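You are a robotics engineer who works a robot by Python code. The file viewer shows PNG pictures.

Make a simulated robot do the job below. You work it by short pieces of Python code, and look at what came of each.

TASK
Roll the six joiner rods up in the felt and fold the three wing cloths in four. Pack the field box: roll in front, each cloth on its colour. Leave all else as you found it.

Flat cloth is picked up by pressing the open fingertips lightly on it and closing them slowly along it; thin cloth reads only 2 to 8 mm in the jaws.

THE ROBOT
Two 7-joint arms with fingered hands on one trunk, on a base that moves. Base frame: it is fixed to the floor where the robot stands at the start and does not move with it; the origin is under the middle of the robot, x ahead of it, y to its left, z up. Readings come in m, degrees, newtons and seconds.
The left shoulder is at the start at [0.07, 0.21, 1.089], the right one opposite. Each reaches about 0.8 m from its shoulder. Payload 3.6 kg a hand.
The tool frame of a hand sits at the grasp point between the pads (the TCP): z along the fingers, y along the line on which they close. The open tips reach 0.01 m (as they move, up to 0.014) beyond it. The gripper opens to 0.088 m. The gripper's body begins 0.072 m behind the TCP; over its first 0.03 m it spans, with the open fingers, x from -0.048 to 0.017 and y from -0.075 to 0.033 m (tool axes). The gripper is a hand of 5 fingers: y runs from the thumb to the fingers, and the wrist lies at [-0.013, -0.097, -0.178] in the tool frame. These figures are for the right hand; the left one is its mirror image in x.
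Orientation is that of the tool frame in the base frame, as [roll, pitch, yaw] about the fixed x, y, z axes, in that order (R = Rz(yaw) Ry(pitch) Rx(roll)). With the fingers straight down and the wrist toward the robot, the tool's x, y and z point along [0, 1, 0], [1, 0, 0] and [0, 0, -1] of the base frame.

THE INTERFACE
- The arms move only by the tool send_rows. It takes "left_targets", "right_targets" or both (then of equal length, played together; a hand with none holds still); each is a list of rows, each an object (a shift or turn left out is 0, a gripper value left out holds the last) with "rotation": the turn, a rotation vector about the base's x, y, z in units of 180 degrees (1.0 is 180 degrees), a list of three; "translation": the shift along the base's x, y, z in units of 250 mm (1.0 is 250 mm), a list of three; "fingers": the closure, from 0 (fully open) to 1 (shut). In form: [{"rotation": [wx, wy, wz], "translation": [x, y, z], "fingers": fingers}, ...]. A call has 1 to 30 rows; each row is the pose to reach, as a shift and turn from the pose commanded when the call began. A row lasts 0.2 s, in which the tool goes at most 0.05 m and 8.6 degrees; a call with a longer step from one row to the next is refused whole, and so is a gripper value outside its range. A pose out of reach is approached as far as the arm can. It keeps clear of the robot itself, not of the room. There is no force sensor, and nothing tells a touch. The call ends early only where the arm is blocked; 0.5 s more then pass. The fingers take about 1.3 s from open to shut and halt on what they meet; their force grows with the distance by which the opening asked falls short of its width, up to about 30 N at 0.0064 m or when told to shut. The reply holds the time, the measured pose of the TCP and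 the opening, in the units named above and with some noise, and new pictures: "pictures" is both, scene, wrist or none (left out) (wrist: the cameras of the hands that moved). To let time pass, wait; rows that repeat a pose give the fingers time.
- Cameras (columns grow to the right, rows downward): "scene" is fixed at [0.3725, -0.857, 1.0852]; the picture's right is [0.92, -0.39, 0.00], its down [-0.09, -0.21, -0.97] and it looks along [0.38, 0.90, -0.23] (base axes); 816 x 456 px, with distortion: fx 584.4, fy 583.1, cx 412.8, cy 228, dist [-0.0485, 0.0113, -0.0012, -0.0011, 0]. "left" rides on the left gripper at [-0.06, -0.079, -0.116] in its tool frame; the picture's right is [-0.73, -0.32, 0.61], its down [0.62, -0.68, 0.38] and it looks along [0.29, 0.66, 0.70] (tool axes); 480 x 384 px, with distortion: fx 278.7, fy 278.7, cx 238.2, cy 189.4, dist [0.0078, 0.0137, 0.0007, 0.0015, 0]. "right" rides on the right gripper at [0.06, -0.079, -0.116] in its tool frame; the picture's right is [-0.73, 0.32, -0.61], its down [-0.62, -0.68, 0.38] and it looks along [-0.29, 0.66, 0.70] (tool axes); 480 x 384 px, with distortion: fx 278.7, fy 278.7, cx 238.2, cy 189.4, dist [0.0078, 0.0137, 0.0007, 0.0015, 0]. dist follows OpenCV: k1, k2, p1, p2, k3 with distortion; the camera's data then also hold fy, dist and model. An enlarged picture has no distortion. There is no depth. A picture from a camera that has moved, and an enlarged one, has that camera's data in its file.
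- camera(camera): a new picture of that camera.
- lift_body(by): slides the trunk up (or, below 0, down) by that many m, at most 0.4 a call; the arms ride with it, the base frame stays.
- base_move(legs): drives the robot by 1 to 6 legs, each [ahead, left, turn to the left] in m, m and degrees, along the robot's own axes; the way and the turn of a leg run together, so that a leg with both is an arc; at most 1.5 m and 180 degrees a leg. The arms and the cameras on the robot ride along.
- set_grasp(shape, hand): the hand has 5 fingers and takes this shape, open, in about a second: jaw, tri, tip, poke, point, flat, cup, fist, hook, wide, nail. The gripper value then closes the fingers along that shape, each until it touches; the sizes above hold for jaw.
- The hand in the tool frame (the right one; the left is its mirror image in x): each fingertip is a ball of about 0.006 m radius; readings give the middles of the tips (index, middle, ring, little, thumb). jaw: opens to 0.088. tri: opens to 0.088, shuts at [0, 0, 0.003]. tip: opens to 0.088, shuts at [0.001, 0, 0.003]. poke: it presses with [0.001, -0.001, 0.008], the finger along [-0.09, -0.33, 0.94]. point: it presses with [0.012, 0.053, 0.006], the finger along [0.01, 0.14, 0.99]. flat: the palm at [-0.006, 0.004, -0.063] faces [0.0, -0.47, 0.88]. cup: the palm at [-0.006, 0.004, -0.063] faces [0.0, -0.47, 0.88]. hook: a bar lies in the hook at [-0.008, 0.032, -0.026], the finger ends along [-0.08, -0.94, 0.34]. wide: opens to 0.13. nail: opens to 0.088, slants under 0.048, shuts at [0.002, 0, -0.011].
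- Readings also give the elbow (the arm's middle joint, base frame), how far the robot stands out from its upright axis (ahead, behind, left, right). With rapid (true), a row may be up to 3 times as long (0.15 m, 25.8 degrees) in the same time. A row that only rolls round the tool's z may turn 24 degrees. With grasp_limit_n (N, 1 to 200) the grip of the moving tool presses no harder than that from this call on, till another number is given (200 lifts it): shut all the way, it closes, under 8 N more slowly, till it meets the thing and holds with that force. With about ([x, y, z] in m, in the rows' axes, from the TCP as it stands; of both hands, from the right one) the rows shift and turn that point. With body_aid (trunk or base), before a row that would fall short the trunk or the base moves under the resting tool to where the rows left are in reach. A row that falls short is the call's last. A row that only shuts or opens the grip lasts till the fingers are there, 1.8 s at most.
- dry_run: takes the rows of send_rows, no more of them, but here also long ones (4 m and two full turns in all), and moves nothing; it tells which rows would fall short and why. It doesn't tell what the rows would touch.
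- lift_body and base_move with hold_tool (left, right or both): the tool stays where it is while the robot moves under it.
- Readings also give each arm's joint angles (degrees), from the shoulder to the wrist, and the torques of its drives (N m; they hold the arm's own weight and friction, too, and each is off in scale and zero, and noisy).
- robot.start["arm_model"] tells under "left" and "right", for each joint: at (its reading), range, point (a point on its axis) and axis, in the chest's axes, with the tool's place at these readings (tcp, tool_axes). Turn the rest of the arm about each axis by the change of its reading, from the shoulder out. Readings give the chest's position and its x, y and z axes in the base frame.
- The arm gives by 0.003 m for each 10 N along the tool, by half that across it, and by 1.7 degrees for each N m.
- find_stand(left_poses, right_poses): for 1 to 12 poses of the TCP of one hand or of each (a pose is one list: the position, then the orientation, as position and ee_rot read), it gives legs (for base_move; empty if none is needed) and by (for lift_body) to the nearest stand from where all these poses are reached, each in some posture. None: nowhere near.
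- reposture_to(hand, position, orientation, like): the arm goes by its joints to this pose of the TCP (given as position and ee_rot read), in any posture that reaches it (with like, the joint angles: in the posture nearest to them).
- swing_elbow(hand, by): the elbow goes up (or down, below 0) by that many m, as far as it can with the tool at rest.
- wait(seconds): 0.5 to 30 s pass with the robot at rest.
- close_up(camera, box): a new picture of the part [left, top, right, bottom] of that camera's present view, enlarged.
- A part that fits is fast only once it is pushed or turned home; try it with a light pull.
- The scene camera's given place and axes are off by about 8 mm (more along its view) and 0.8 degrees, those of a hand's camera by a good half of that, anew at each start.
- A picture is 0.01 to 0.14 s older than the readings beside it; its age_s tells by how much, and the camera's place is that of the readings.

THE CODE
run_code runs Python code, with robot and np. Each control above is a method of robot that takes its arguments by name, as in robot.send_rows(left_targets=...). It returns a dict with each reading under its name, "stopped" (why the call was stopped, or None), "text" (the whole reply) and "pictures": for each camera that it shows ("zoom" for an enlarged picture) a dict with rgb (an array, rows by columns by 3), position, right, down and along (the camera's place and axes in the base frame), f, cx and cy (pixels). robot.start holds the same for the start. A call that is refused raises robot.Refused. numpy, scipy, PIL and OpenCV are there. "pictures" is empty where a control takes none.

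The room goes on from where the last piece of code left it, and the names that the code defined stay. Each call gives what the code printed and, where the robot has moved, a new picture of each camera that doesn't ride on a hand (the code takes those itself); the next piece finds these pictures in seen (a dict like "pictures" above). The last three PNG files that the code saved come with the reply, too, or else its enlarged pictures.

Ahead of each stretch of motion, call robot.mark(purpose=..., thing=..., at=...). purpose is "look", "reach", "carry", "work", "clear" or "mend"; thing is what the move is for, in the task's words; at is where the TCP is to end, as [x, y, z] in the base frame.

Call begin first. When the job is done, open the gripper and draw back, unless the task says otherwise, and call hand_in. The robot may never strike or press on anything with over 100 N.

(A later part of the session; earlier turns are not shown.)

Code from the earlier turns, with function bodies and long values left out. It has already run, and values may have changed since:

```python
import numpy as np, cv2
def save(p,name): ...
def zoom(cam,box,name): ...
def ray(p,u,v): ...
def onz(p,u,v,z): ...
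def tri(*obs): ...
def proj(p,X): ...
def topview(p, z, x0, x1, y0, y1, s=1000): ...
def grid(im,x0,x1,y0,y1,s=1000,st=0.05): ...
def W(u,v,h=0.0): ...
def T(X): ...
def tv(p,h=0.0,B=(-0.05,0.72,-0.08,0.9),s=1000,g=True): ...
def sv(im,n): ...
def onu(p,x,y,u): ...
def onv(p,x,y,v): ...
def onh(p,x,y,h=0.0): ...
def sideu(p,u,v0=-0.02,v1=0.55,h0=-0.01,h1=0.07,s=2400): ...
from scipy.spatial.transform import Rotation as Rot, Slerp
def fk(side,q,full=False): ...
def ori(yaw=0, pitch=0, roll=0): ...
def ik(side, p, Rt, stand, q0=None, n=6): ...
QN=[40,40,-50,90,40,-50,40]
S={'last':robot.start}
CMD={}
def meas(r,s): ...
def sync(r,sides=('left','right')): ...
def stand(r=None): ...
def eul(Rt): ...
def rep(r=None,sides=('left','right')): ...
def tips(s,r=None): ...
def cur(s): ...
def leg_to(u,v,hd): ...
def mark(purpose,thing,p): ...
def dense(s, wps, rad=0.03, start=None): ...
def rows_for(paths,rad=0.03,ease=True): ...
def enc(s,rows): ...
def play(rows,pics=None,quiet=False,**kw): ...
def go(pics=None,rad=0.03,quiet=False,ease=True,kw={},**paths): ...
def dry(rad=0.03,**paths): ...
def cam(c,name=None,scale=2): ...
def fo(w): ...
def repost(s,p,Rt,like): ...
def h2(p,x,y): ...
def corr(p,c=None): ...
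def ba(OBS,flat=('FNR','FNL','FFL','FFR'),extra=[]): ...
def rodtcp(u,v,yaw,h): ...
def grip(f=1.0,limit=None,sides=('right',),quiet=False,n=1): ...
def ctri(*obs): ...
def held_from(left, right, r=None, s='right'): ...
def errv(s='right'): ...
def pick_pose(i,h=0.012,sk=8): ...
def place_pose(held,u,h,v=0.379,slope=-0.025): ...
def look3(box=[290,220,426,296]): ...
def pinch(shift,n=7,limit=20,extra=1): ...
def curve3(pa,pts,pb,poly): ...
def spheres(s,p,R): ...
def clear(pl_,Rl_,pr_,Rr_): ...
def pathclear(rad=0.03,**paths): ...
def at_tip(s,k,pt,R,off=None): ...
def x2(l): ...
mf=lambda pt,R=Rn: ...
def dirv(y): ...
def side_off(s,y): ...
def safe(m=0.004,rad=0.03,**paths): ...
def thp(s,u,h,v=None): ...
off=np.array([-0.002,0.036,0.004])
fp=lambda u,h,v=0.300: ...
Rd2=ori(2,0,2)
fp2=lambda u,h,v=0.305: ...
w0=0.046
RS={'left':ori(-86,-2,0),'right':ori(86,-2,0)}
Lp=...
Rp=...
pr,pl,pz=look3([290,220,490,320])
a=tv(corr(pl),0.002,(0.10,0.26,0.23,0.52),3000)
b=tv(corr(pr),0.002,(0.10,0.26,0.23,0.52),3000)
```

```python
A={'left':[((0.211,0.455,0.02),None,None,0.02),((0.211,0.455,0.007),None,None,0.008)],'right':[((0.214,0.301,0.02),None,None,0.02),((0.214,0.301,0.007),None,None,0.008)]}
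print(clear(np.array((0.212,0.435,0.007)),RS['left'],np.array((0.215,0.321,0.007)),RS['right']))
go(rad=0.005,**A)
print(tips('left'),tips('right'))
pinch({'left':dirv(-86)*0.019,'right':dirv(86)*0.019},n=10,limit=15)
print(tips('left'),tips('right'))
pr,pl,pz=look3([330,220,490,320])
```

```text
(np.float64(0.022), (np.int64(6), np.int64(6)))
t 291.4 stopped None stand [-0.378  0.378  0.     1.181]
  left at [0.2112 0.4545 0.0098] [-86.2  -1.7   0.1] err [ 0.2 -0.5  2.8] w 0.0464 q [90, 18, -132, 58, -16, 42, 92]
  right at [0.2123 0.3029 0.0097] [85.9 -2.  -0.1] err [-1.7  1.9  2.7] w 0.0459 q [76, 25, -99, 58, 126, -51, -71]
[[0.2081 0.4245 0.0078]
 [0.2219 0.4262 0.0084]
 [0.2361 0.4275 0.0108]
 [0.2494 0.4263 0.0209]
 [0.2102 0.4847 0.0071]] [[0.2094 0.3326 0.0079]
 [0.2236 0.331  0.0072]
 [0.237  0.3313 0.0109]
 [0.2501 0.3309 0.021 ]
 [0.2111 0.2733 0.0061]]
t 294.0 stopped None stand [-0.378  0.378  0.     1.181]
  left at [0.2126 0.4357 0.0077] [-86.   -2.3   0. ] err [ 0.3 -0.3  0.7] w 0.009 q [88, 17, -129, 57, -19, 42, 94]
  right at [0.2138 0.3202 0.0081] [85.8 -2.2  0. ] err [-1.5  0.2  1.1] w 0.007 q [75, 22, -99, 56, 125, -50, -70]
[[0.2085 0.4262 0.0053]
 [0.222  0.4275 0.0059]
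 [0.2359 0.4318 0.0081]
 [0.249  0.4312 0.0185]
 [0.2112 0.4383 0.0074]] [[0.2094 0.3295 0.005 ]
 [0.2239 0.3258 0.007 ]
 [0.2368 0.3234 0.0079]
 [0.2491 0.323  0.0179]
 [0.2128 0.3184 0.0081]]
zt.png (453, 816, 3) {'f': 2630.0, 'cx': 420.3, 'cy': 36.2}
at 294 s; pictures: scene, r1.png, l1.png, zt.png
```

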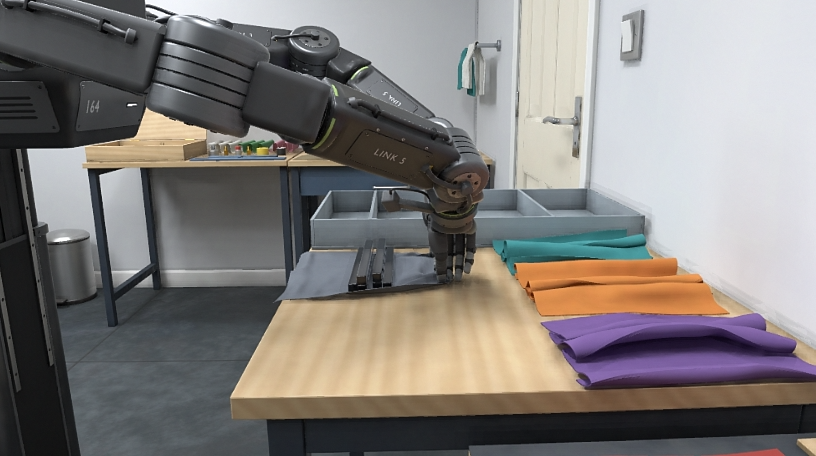

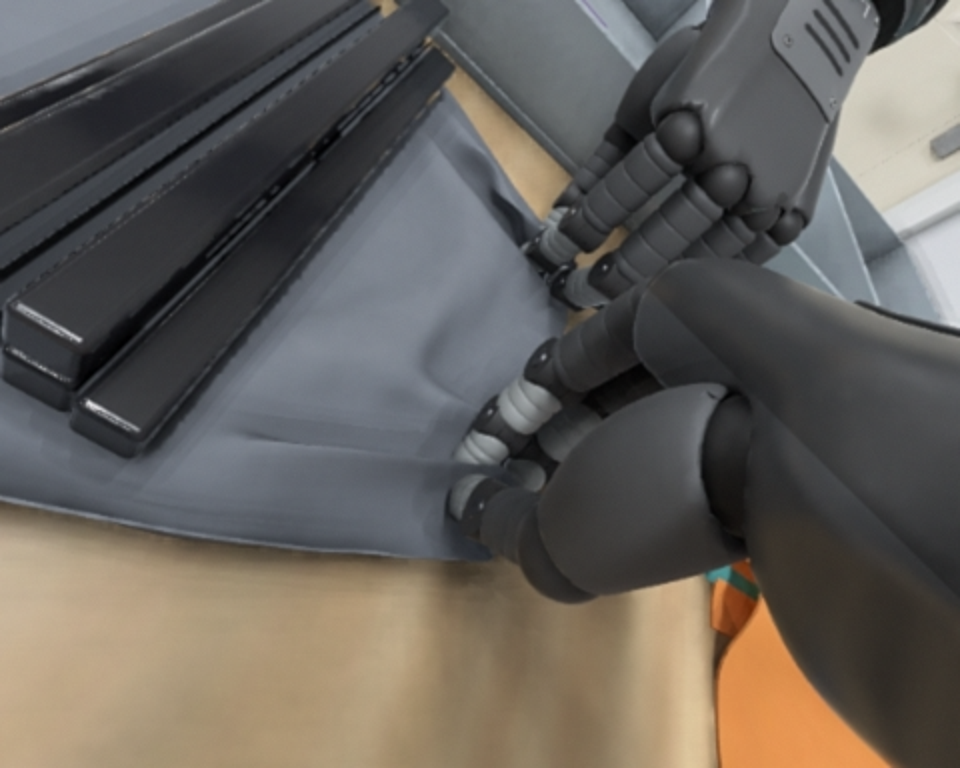

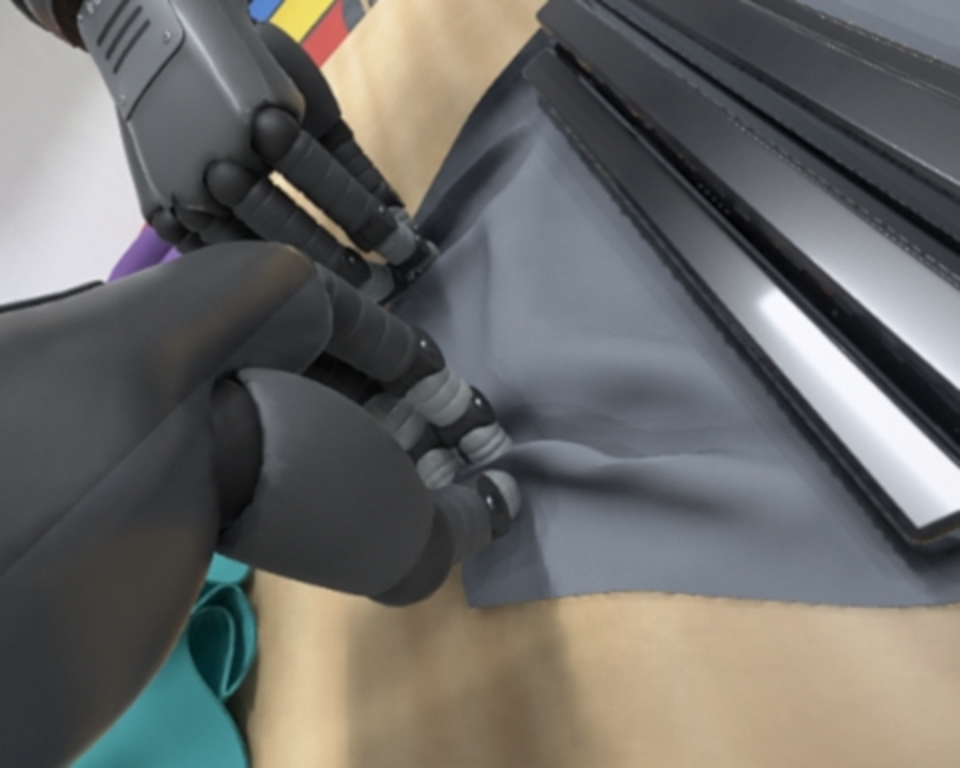

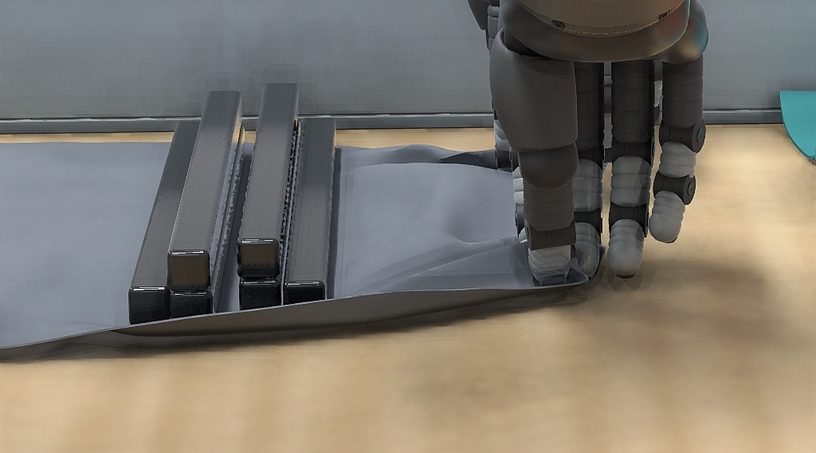

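```python
def Ry(a): return Rot.from_euler('y',a,degrees=True).as_matrix()
arc=[(0.206,0.034,-6),(0.180,0.062,-16),(0.145,0.074,-26),(0.110,0.063,-34),(0.088,0.042,-38),(0.082,0.031,-38)]
A={s:[((u,v,h),Ry(a)@RS[s],None,0.014) for u,h,a in arc] for s,v in (('left',0.438),('right',0.320))}
safe(rad=0.015,**A); r=dry(0.015,**A)
assert 'every row' in r['text']
mark('work','felt round the rods',(0.082,0.32,0.031))
go(rad=0.015,**A)
print(tips('left'),tips('right'))
pr,pl,pz=look3([280,215,440,315])
```

```text
clear 0.025
14 rows: every row is in reach
left fingertips at the last pose, as now bent (base frame): [[0.637, 0.008, 0.847], [0.648, 0.005, 0.857], [0.658, 0.006, 0.866], [0.662, 0.004, 0.882], [0.643, 0.019, 0.851]]
right fingertips at the last pose, as now bent (base frame): [[0.6, -0.083, 0.847], [0.608, -0.089, 0.856], [0.616, -0.096, 0.866], [0.619, -0.097, 0.881], [0.597, -0.094, 0.851]]
t 297.5 stopped None stand [-0.378  0.378  0.     1.18 ]
  left at [0.081  0.4357 0.0328] [-88.1  -4.3  38.1] err [-1.  -2.3  1.8] w 0.0048 q [100, 35, -142, 122, -20, -32, 66]
  right at [0.0804 0.3224 0.0318] [ 88.3  -4.2 -38.1] err [-1.6  2.4  0.8] w 0.0045 q [65, 50, -100, 122, 16, -32, 7]
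[[0.0793 0.4262 0.0284]
 [0.0907 0.4279 0.0377]
 [0.0992 0.4347 0.0464]
 [0.1025 0.434  0.0625]
 [0.0803 0.4373 0.032 ]] [[0.0798 0.3316 0.0278]
 [0.0887 0.3275 0.0359]
 [0.0984 0.3241 0.0461]
 [0.1018 0.3253 0.0613]
 [0.0805 0.3208 0.0314]]
zt.png (453, 816, 3) {'f': 2630.0, 'cx': 646.3, 'cy': 58.4}
at 300 s; pictures: scene, r1.png, l1.png, zt.png
```

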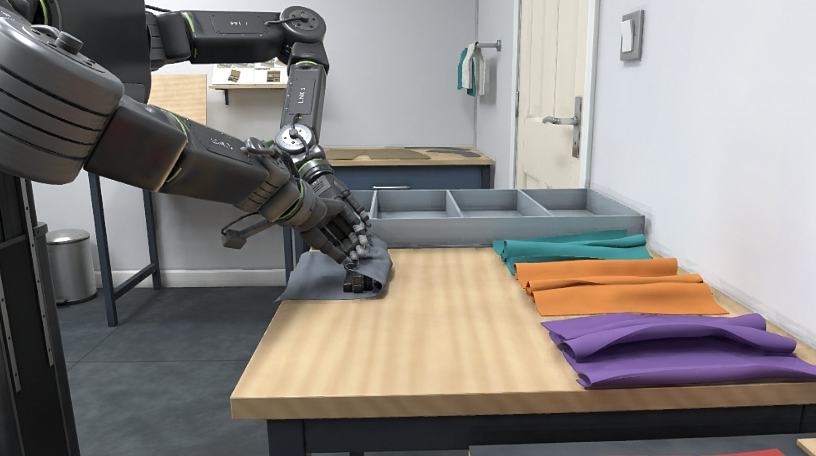

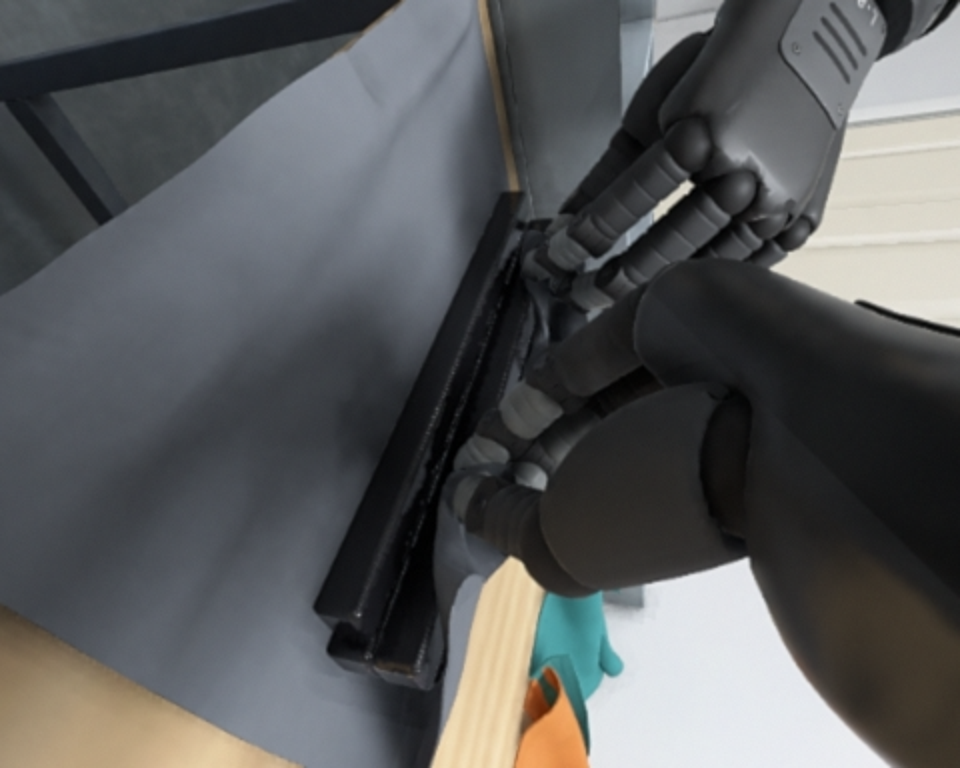

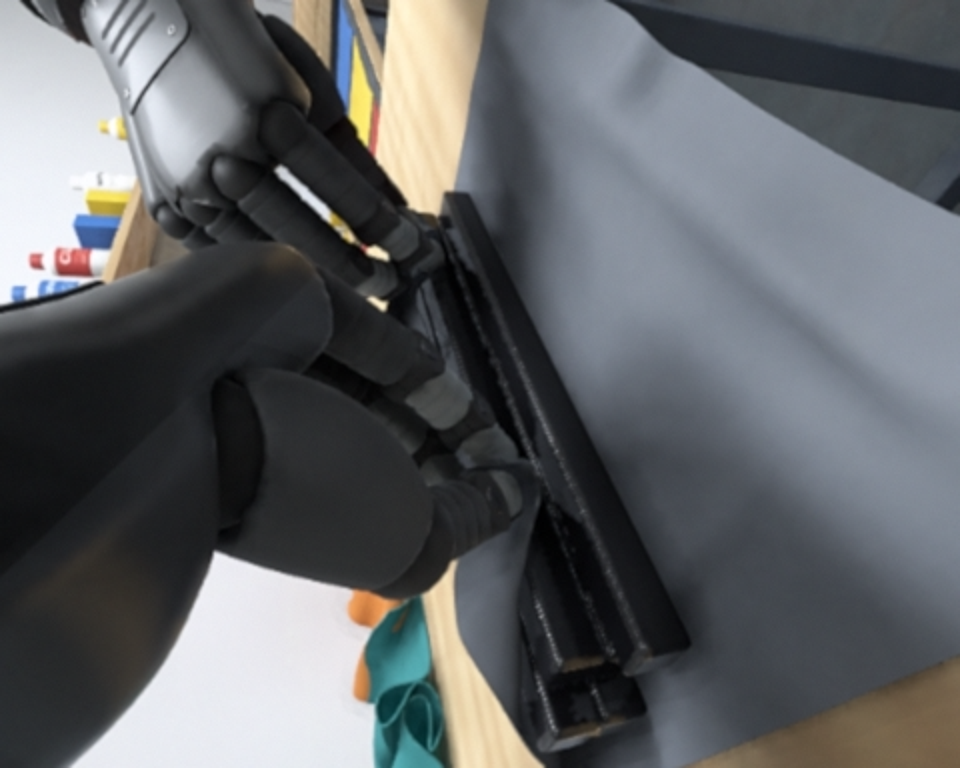

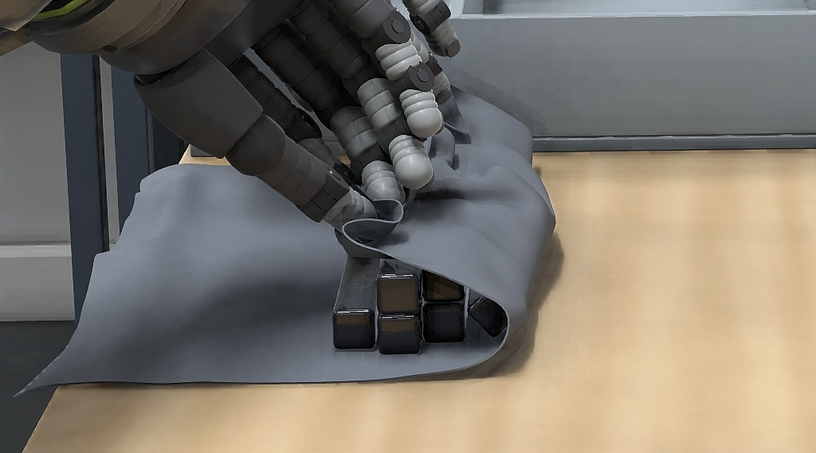

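```python
a=tv(corr(pl),0.003,(-0.04,0.12,0.23,0.52),3000); b=tv(corr(pr),0.003,(-0.04,0.12,0.23,0.52),3000)
sv(np.vstack([a,b]),'t1.png')
for X,e in curve3(pr,[(0,298),(100,228),(200,155),(270,100),(340,52),(385,22)],pl,[(960,213),(850,160),(770,115),(700,68),(665,48),(635,20),(605,0)]): print(X.round(3),e)
p0,Rc=cur('right')
Rp=[(p0+[-0.001,-0.010,0.001],None,fo(0.026),0.005),((0.062,0.305,0.042),Ry(-30)@ori(78,-2,0),None,0.02),((0.04,0.298,0.065),ori(40,-12,-12),fo(0.04),0.03),((0.012,0.296,0.045),ori(8,-18,2),fo(0.05),0.03)]
safe(rad=0.015,right=Rp); r=dry(0.015,right=Rp)
assert 'every row' in r['text']
mark('reach','near edge of the felt',(0.0,0.296,0.01))
go(rad=0.015,right=Rp)
pr,pl,pz=look3([270,215,430,315])
```

```text
[-0.012  0.289 -0.01 ] 26.7
[-0.011  0.309 -0.01 ] 14.6
[-0.012  0.334 -0.007] 3.7
[-0.011  0.366 -0.01 ] 1.2
[-0.014  0.385  0.001] 1.7
[-0.016  0.398  0.009] 3.0
clear 0.028
14 rows: every row is in reach
right fingertips at the last pose, as now bent (base frame): [[0.534, -0.087, 0.866], [0.528, -0.099, 0.865], [0.522, -0.111, 0.866], [0.518, -0.123, 0.876], [0.523, -0.088, 0.865]]
t 307.5 stopped None stand [-0.378  0.378  0.     1.18 ]
  right at [0.0115 0.2969 0.0435] [  8.1 -18.    2.1] err [-0.5  0.9 -1.5] w 0.0492 q [16, 41, -61, 139, -14, -80, 64]
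zt.png (453, 816, 3) {'f': 2630.0, 'cx': 691.4, 'cy': 58.4}
at 308 s; pictures: scene, r1.png, l1.png, zt.png
```

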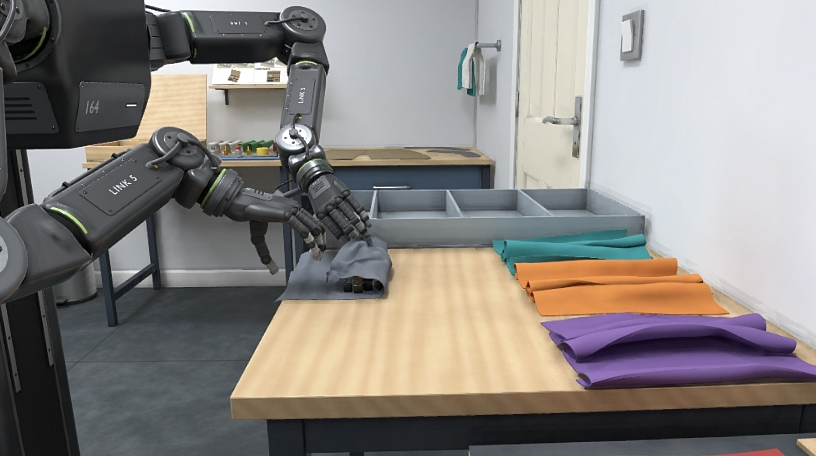

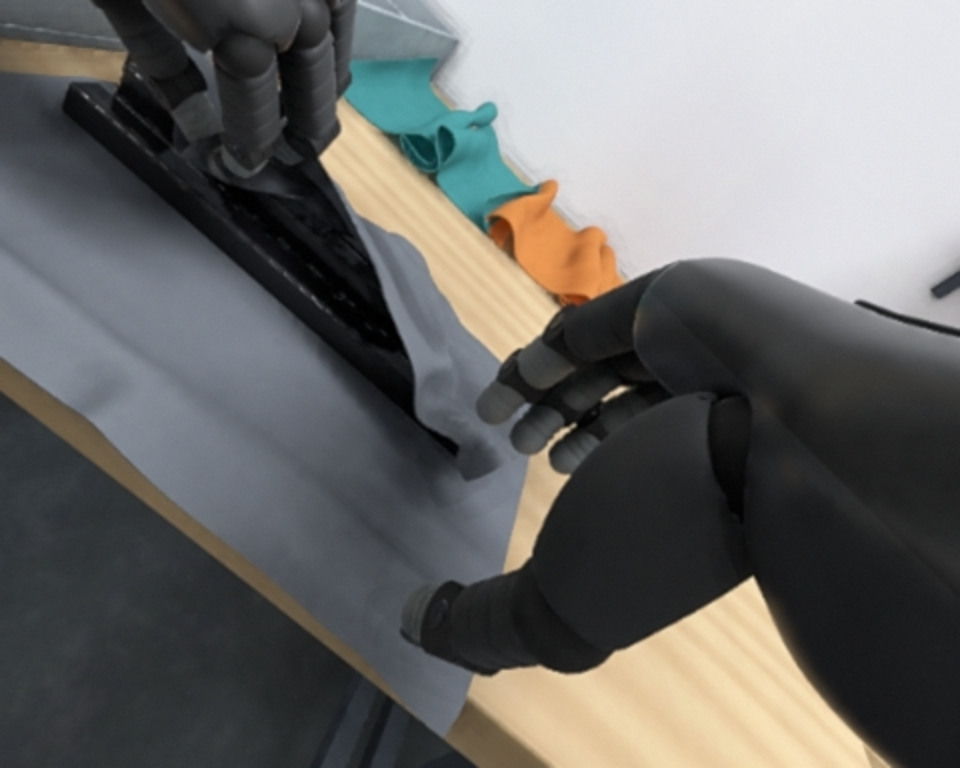

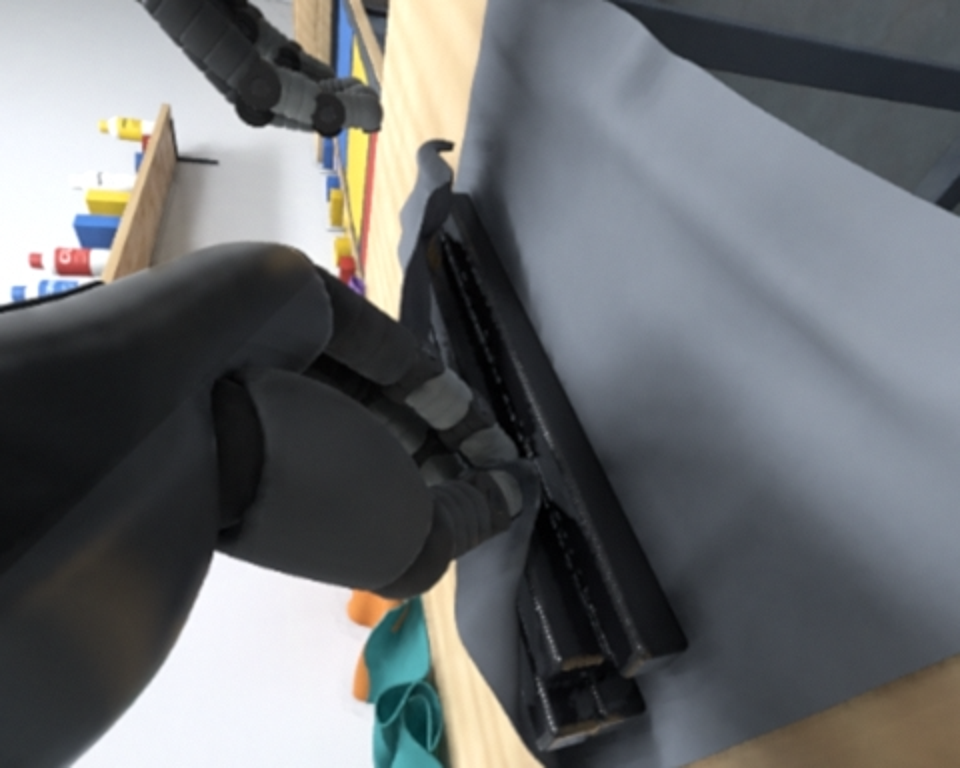

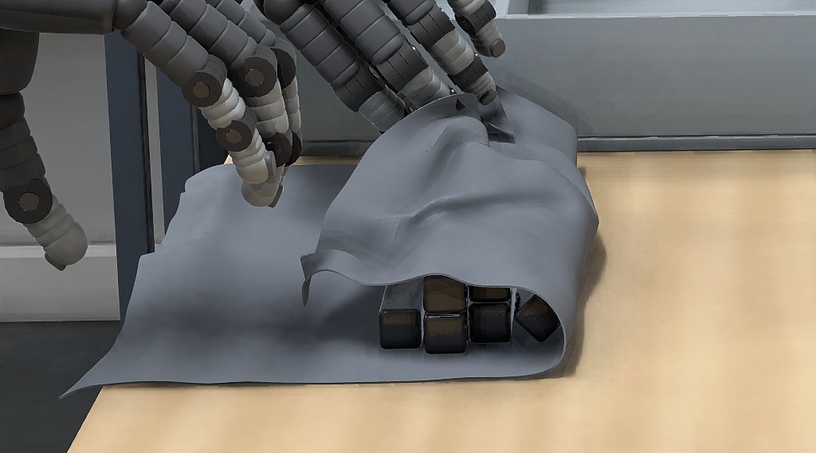

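```python
print(QN, S['last']['right_elbow'],T(S['last']['right_elbow']))
st=stand()
for du,dz in ((0,0),(-0.06,0),(0,0.07),(-0.05,0.05),(-0.09,0)):
    s2=(st[0]+du,st[1],st[2],st[3]+dz)
    print(du,dz)
    for p,R in (((-0.015,0.30,-0.005),ori(8,-22,2)),((0.08,0.30,0.10),ori(8,-10,4)),((0.17,0.30,0.015),ori(8,20,4)),((0.11,0.30,0.012),ori(8,-25,4))):
        print('   ',p,ik('right',np.array(p),R,s2,QN))
sv(tv(corr(pr),0.002,(-0.04,0.12,0.23,0.45),4000),'t1.png')
```

```text
[40, 40, -50, 90, 40, -50, 40] [0.1916, -0.2902, 0.9451] [-0.2231 -0.0141  0.1241]
0 0
    (-0.015, 0.3, -0.005) (array([-16.,  26., -39., 133., -29., -58.,  47.]), np.float64(0.0), np.float64(0.0))
    (0.08, 0.3, 0.1) (array([ 73.,  45., -94., 131.,  24., -76.,  88.]), np.float64(0.0), np.float64(0.0))
    (0.17, 0.3, 0.015) (array([  81.,   27., -103.,   83.,   71.,  -59.,   57.]), np.float64(0.0), np.float64(0.0))
    (0.11, 0.3, 0.012) (array([ 15.,  33., -50., 118., -14., -57.,  59.]), np.float64(0.0), np.float64(0.0))
-0.06 0
    (-0.015, 0.3, -0.005) (array([  2.,  31., -46., 126., -21., -62.,  55.]), np.float64(0.0), np.float64(0.0))
    (0.08, 0.3, 0.1) (array([ 67.,  42., -84., 118.,  27., -70.,  76.]), np.float64(0.0), np.float64(0.0))
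    (0.17, 0.3, 0.015) (array([ 75.,  19., -92.,  62.,  73., -62.,  41.]), np.float64(0.0), np.float64(0.0))
    (0.11, 0.3, 0.012) (array([ 24.,  30., -51., 106.,  -8., -53.,  58.]), np.float64(0.0), np.float64(0.0))
0 0.07
    (-0.015, 0.3, -0.005) (array([-13.,  30., -46., 120., -38., -50.,  63.]), np.float64(0.0), np.float64(0.0))
    (0.08, 0.3, 0.1) (array([ 44.,  43., -75., 124.,  10., -73.,  74.]), np.float64(0.0), np.float64(0.0))
    (0.17, 0.3, 0.015) (array([ 68.,  24., -96.,  74.,  62., -57.,  53.]), np.float64(0.0), np.float64(0.0))
    (0.11, 0.3, 0.012) (array([ 11.,  30., -51., 106., -24., -47.,  66.]), np.float64(0.0), np.float64(0.0))
-0.05 0.05
    (-0.015, 0.3, -0.005) (array([ -3.,  30., -46., 118., -28., -53.,  59.]), np.float64(0.0), np.float64(0.0))
    (0.08, 0.3, 0.1) (array([ 68.,  42., -95., 116.,  20., -65.,  85.]), np.float64(0.0), np.float64(0.0))
    (0.17, 0.3, 0.015) (array([ 71.,  18., -95.,  59.,  71., -56.,  41.]), np.float64(0.0), np.float64(0.0))
    (0.11, 0.3, 0.012) (array([ 20.,  29., -51., 100., -16., -46.,  62.]), np.float64(0.0), np.float64(0.0))
-0.09 0
    (-0.015, 0.3, -0.005) (array([ 10.,  33., -50., 121., -17., -62.,  58.]), np.float64(0.0), np.float64(0.0))
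    (0.08, 0.3, 0.1) (array([ 63.,  39., -76., 112.,  28., -69.,  69.]), np.float64(0.0), np.float64(0.0))
    (0.17, 0.3, 0.015) (array([ 75.,  12., -91.,  47.,  77., -61.,  31.]), np.float64(0.0), np.float64(0.0))
    (0.11, 0.3, 0.012) (array([ 31.,  30., -55., 100.,  -6., -50.,  61.]), np.float64(0.0), np.float64(0.0))
at 308 s; pictures: t1.png
```

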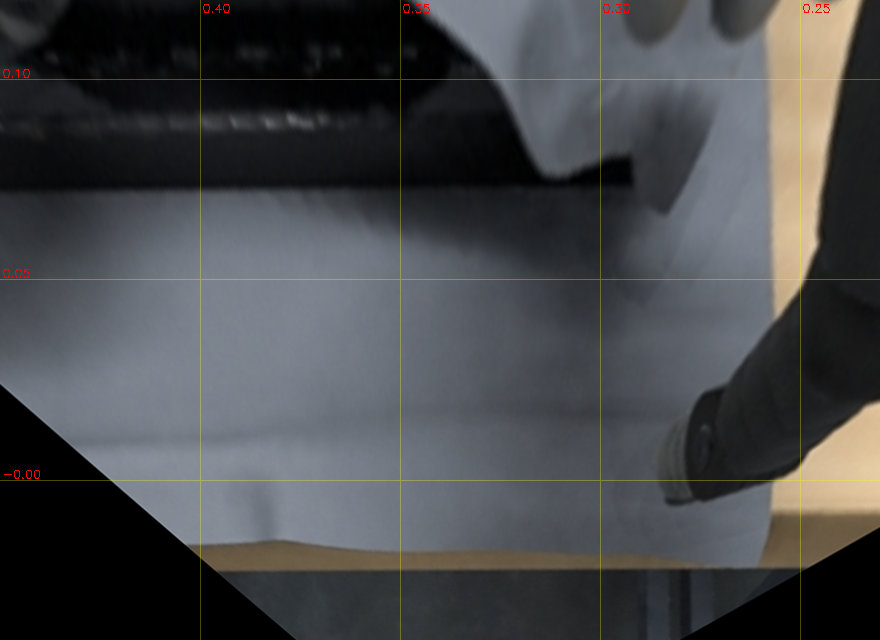

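```python
c={s:(CMD[s][0].copy(),CMD[s][1].copy()) for s in CMD}
r=robot.lift_body(by=0.06,hold_tool='both'); sync(r); rep(r)
print({s:((meas(r,s)[0]-c[s][0])*1000).round(1) for s in c})
Rk=ori(6,-20,2); fofs=np.array([-0.002,0.043,0.0035])
fk_=lambda u,h,v=0.300: at_tip('right',0,(u,v,h),Rk,fofs)
path=[(fk_(0.040,0.035),Rk,fo(0.075),0.02),(fk_(0.040,0.012),None,None,0.015),(fk_(0.040,0.0045),None,None,0.008)]
safe(rad=0.005,right=path); r=dry(0.005,right=path+[(fk_(0.028,0.0045),None,None,0.005)])
assert 'every row' in r['text']
go(rad=0.005,right=path); print(tips('right'))
go(right=[(fk_(0.027,0.0045),None,None,0.005)],ease=False)
print(tips('right'))
pr,pl,pz=look3([250,225,410,325])
```

```text
t 309.8 stopped None stand [-0.378  0.378  0.     1.238]
  left at [0.0811 0.4379 0.033 ] [-88.1  -4.2  37.8] err [0. 0. 0.] w 0.0048 q [88, 34, -139, 113, -29, -32, 69]
  right at [0.0095 0.2975 0.0444] [  8.1 -18.    1.9] err [0. 0. 0.] w 0.0493 q [12, 41, -64, 130, -21, -70, 69]
{'left': array([-0.9,  0.3,  2. ]), 'right': array([-1.8,  2.3, -0.6])}
clear 0.09
8 rows: every row is in reach
right fingertips at the last pose, as now bent (base frame): [[0.533, -0.083, 0.822], [0.528, -0.097, 0.821], [0.525, -0.11, 0.824], [0.52, -0.122, 0.833], [0.476, -0.072, 0.8]]
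t 312.0 stopped None stand [-0.378  0.378  0.     1.238]
  right at [-1.000e-04  2.973e-01 -5.900e-03] [  5.6 -20.    2.2] err [ 1.5 -0.2  1. ] w 0.0761 q [6, 38, -65, 122, -33, -64, 77]
[[ 0.0406  0.3073  0.006 ]
 [ 0.0434  0.2929  0.0056]
 [ 0.0435  0.2784  0.0084]
 [ 0.0383  0.2644  0.0179]
 [-0.0401  0.2943 -0.0243]]
t 313.5 stopped None stand [-0.378  0.378  0.     1.241]
  right at [-0.0132  0.2963 -0.008 ] [  5.6 -20.    2.2] err [ 1.4 -1.2 -1.1] w 0.0762 q [5, 39, -66, 122, -35, -66, 78]
[[ 0.0285  0.3049  0.0042]
 [ 0.0303  0.2919  0.0035]
 [ 0.0304  0.2774  0.0063]
 [ 0.0252  0.2634  0.0158]
 [-0.0531  0.2933 -0.0264]]
zt.png (453, 816, 3) {'f': 2625.6, 'cx': 781.4, 'cy': 13.4}
at 315 s; pictures: scene, r1.png, l1.png, zt.png
```

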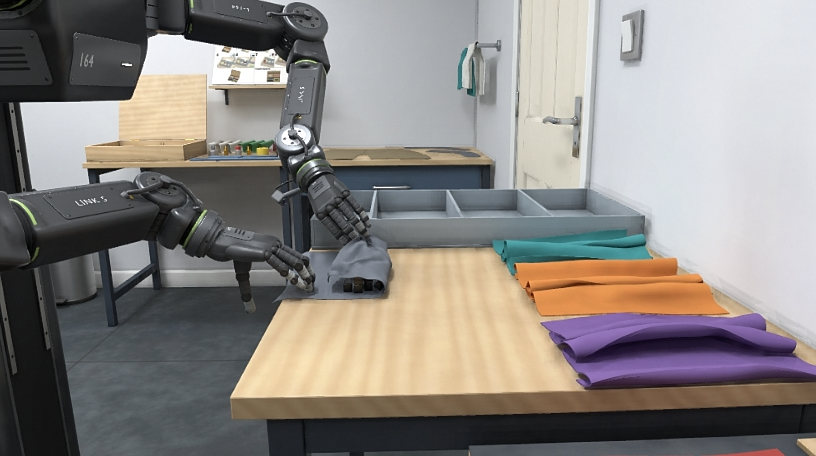

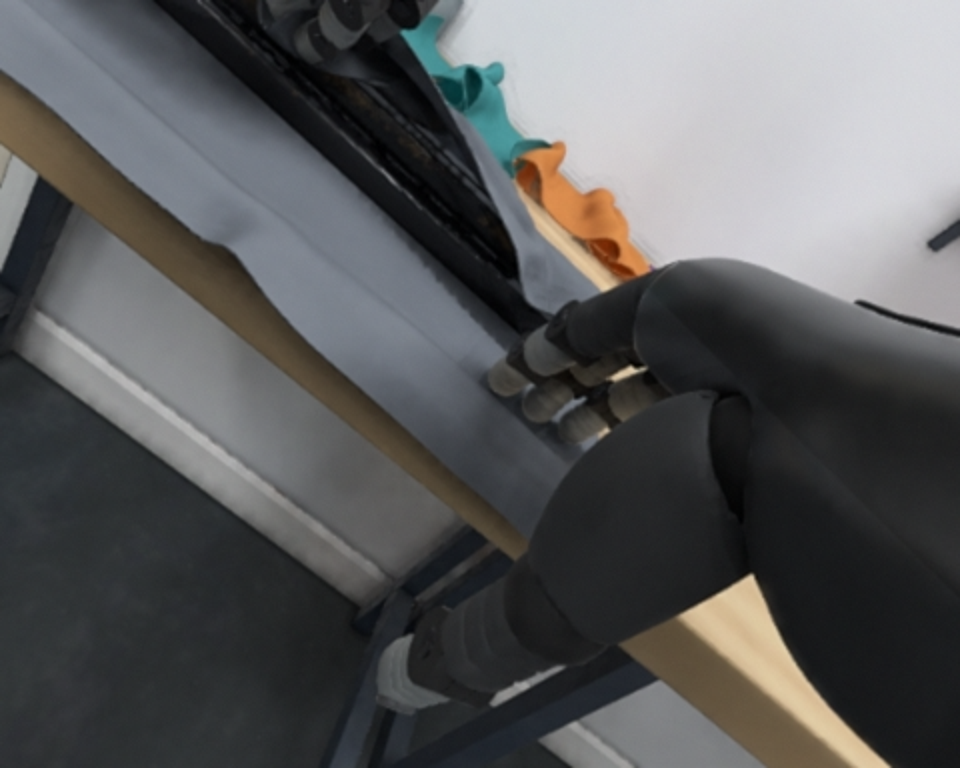

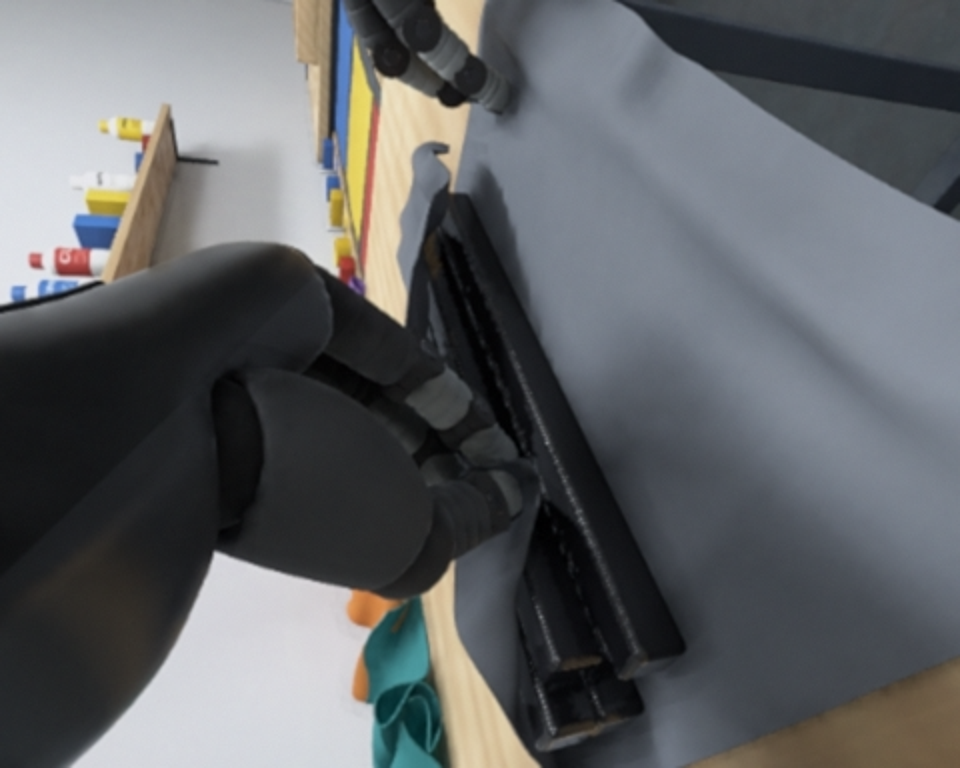

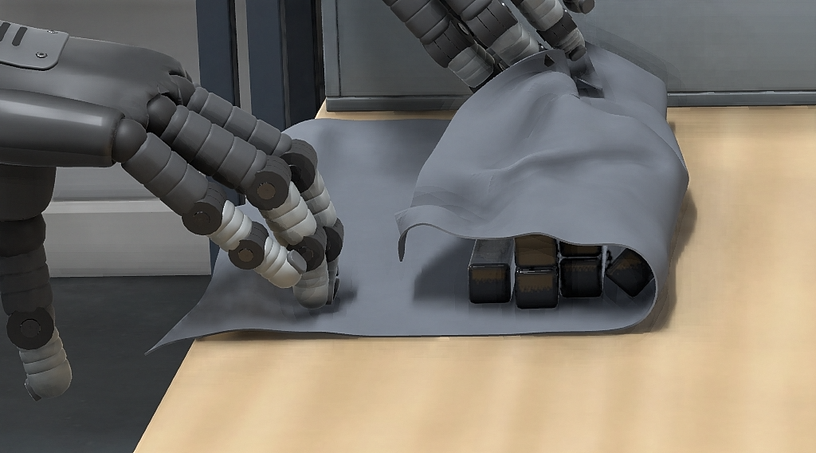

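```python
z=zoom('scene',[280,262,330,306],'zt.png'); z['cam']='scene'
cz=corr(z)
for k,t in enumerate(tips('right')):
    print(k,t,proj(cz,np.array([W(*t)]))[0].round(0))
```

```text
zt.png (453, 816, 3) {'f': 5960.9, 'cx': 1510.0, 'cy': -348.3}
0 [0.0285 0.3049 0.0042] [[471. 243.]]
1 [0.0303 0.2919 0.0035] [[471. 279.]]
2 [0.0304 0.2774 0.0063] [[454. 295.]]
3 [0.0252 0.2634 0.0158] [[394. 261.]]
4 [-0.0531  0.2933 -0.0264] [[-135.  492.]]
at 315 s; pictures: zt.png
```

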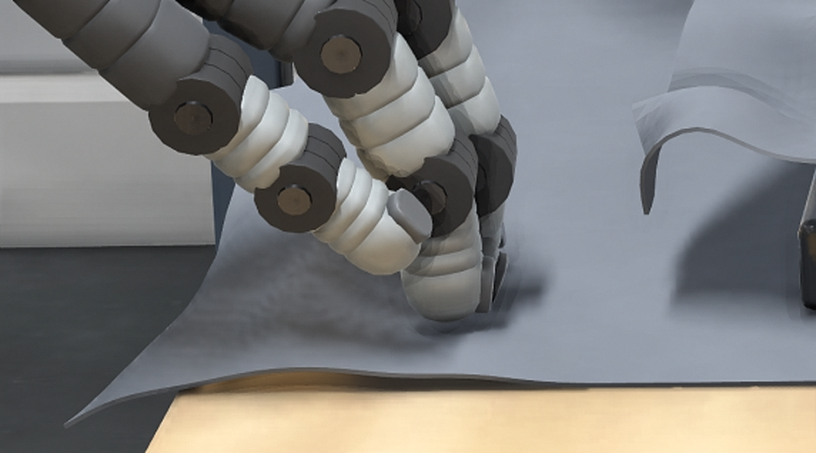

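```python
go(right=[(fk_(0.027,0.0012),None,None,0.004),(fk_(0.014,0.0012),None,None,0.004)],ease=False,rad=0.001)
print(tips('right'))
pr,pl,pz=look3([250,225,410,325])
sv(tv(corr(pr),0.002,(-0.05,0.12,0.25,0.47),4000),'t1.png')
```

```text
t 316.1 stopped None stand [-0.378  0.378  0.     1.241]
  right at [-0.0247  0.2971 -0.0088] [  5.7 -20.6   2.1] err [ 2.9 -0.4  1.4] w 0.0769 q [3, 39, -67, 123, -38, -66, 80]
[[ 0.0183  0.3063  0.0047]
 [ 0.0204  0.2931  0.0042]
 [ 0.0188  0.2782  0.0059]
 [ 0.0143  0.2642  0.0157]
 [-0.0647  0.2916 -0.0268]]
zt.png (453, 816, 3) {'f': 2625.6, 'cx': 781.4, 'cy': 13.4}
at 316 s; pictures: scene, l1.png, zt.png, t1.png
```

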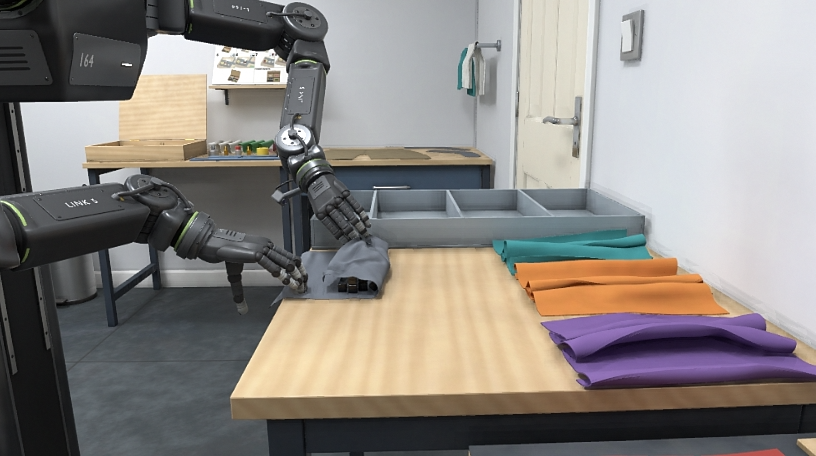

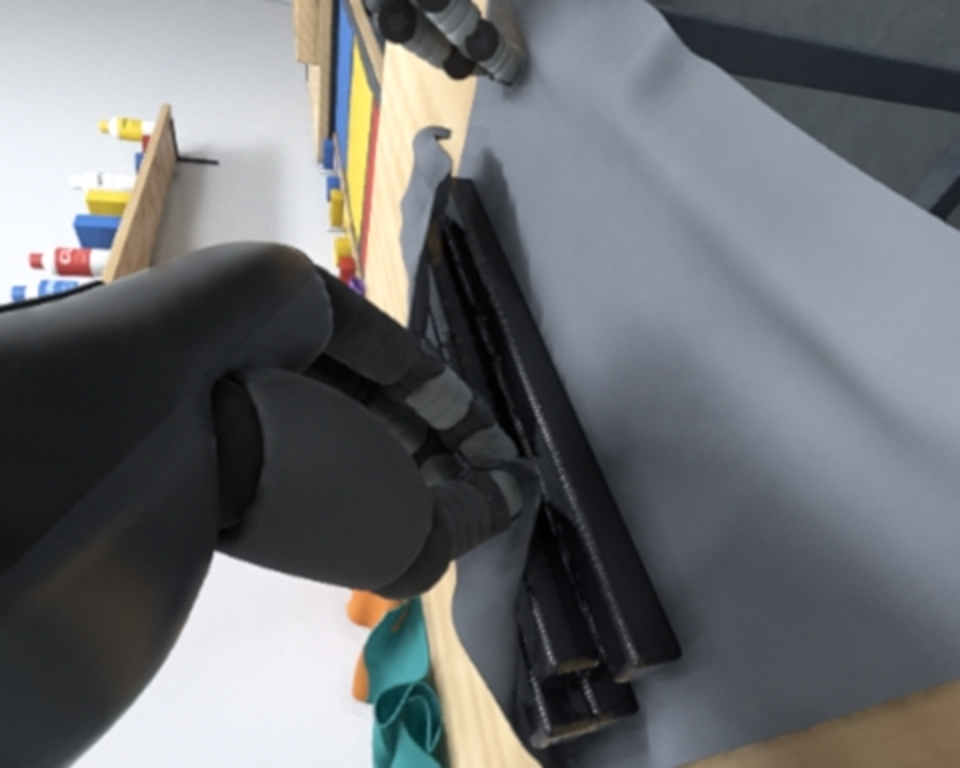

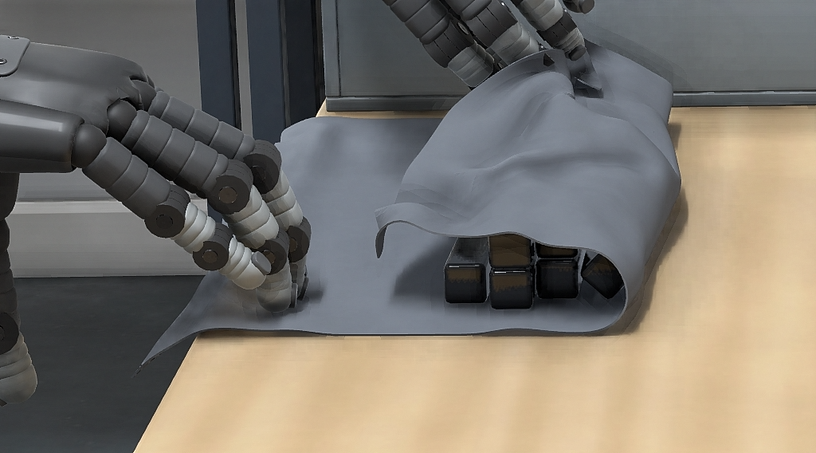

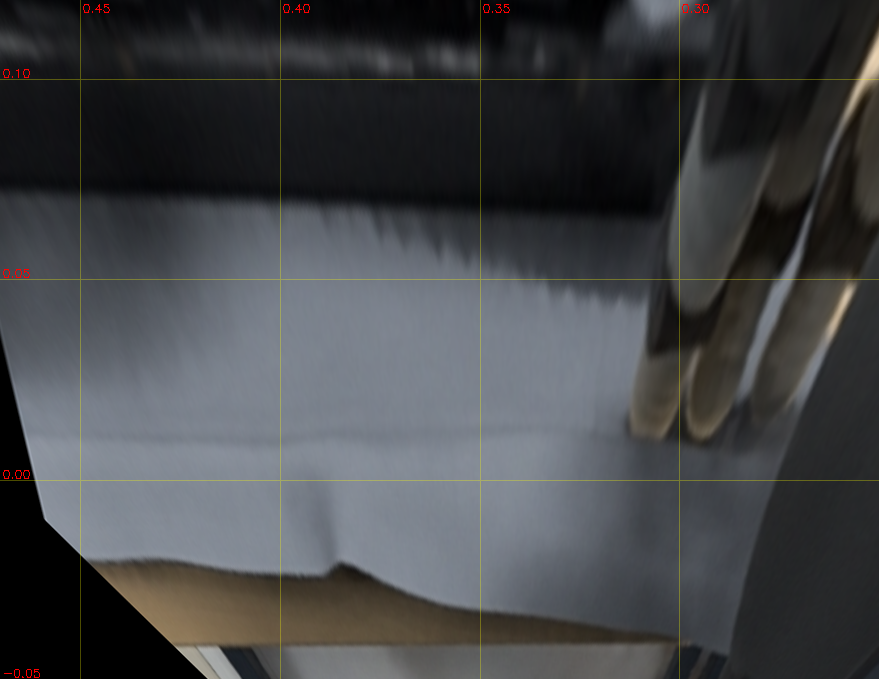

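```python
def thumb_at(s,pt,R,w): return at_tip(s,4,pt,R,(0,-(w/2+0.006),0.0033))
Rq=ori(4,-38,2); v=0.297
p0=cur('right')[0]
path=[(p0+[0.002,0,0.009],ori(5,-23,2),fo(0.072),0.01),(thumb_at('right',(-0.015,v,-0.0255),Rq,0.046),Rq,fo(0.046),0.012)]
path2=[(thumb_at('right',(-0.014,v,-0.002),Rq,0.036),None,fo(0.036),0.008),(thumb_at('right',(-0.008,v,0.009),Rq,0.026),None,fo(0.026),0.008)]
safe(rad=0.005,right=path+path2); r=dry(0.005,right=path+path2)
assert 'every row' in r['text']
go(rad=0.005,right=path); print(tips('right'))
go(rad=0.005,right=path2); print(tips('right'))
pr,pl,pz=look3([250,245,350,325])
```

```text
clear 0.097
8 rows: every row is in reach
right fingertips at the last pose, as now bent (base frame): [[0.556, -0.092, 0.869], [0.553, -0.106, 0.869], [0.546, -0.119, 0.87], [0.533, -0.129, 0.879], [0.488, -0.077, 0.815]]
t 318.9 stopped None stand [-0.378  0.378  0.     1.241]
  right at [ 0.0065  0.2976 -0.006 ] [  4.  -38.1   2.3] err [ 0.8 -0.7 -1. ] w 0.0456 q [1, 36, -66, 112, -64, -60, 96]
[[ 0.0311  0.3042  0.01  ]
 [ 0.0323  0.291   0.0091]
 [ 0.0326  0.277   0.0113]
 [ 0.0271  0.2645  0.0167]
 [-0.0159  0.2967 -0.0268]]
t 320.8 stopped None stand [-0.378  0.378  0.     1.24 ]
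  right at [0.0074 0.2955 0.0217] [  4.  -38.1   2.3] err [ 2.5 -2.3 -1.6] w 0.0274 q [2, 38, -66, 119, -60, -62, 91]
[[ 0.0229  0.3011  0.0309]
 [ 0.0254  0.2872  0.0311]
 [ 0.0238  0.2735  0.0307]
 [ 0.0193  0.26    0.041 ]
 [-0.0057  0.2947  0.0098]]
zt.png (453, 816, 3) {'f': 3277.9, 'cx': 1042.6, 'cy': -95.6}
at 323 s; pictures: scene, r1.png, l1.png, zt.png
```

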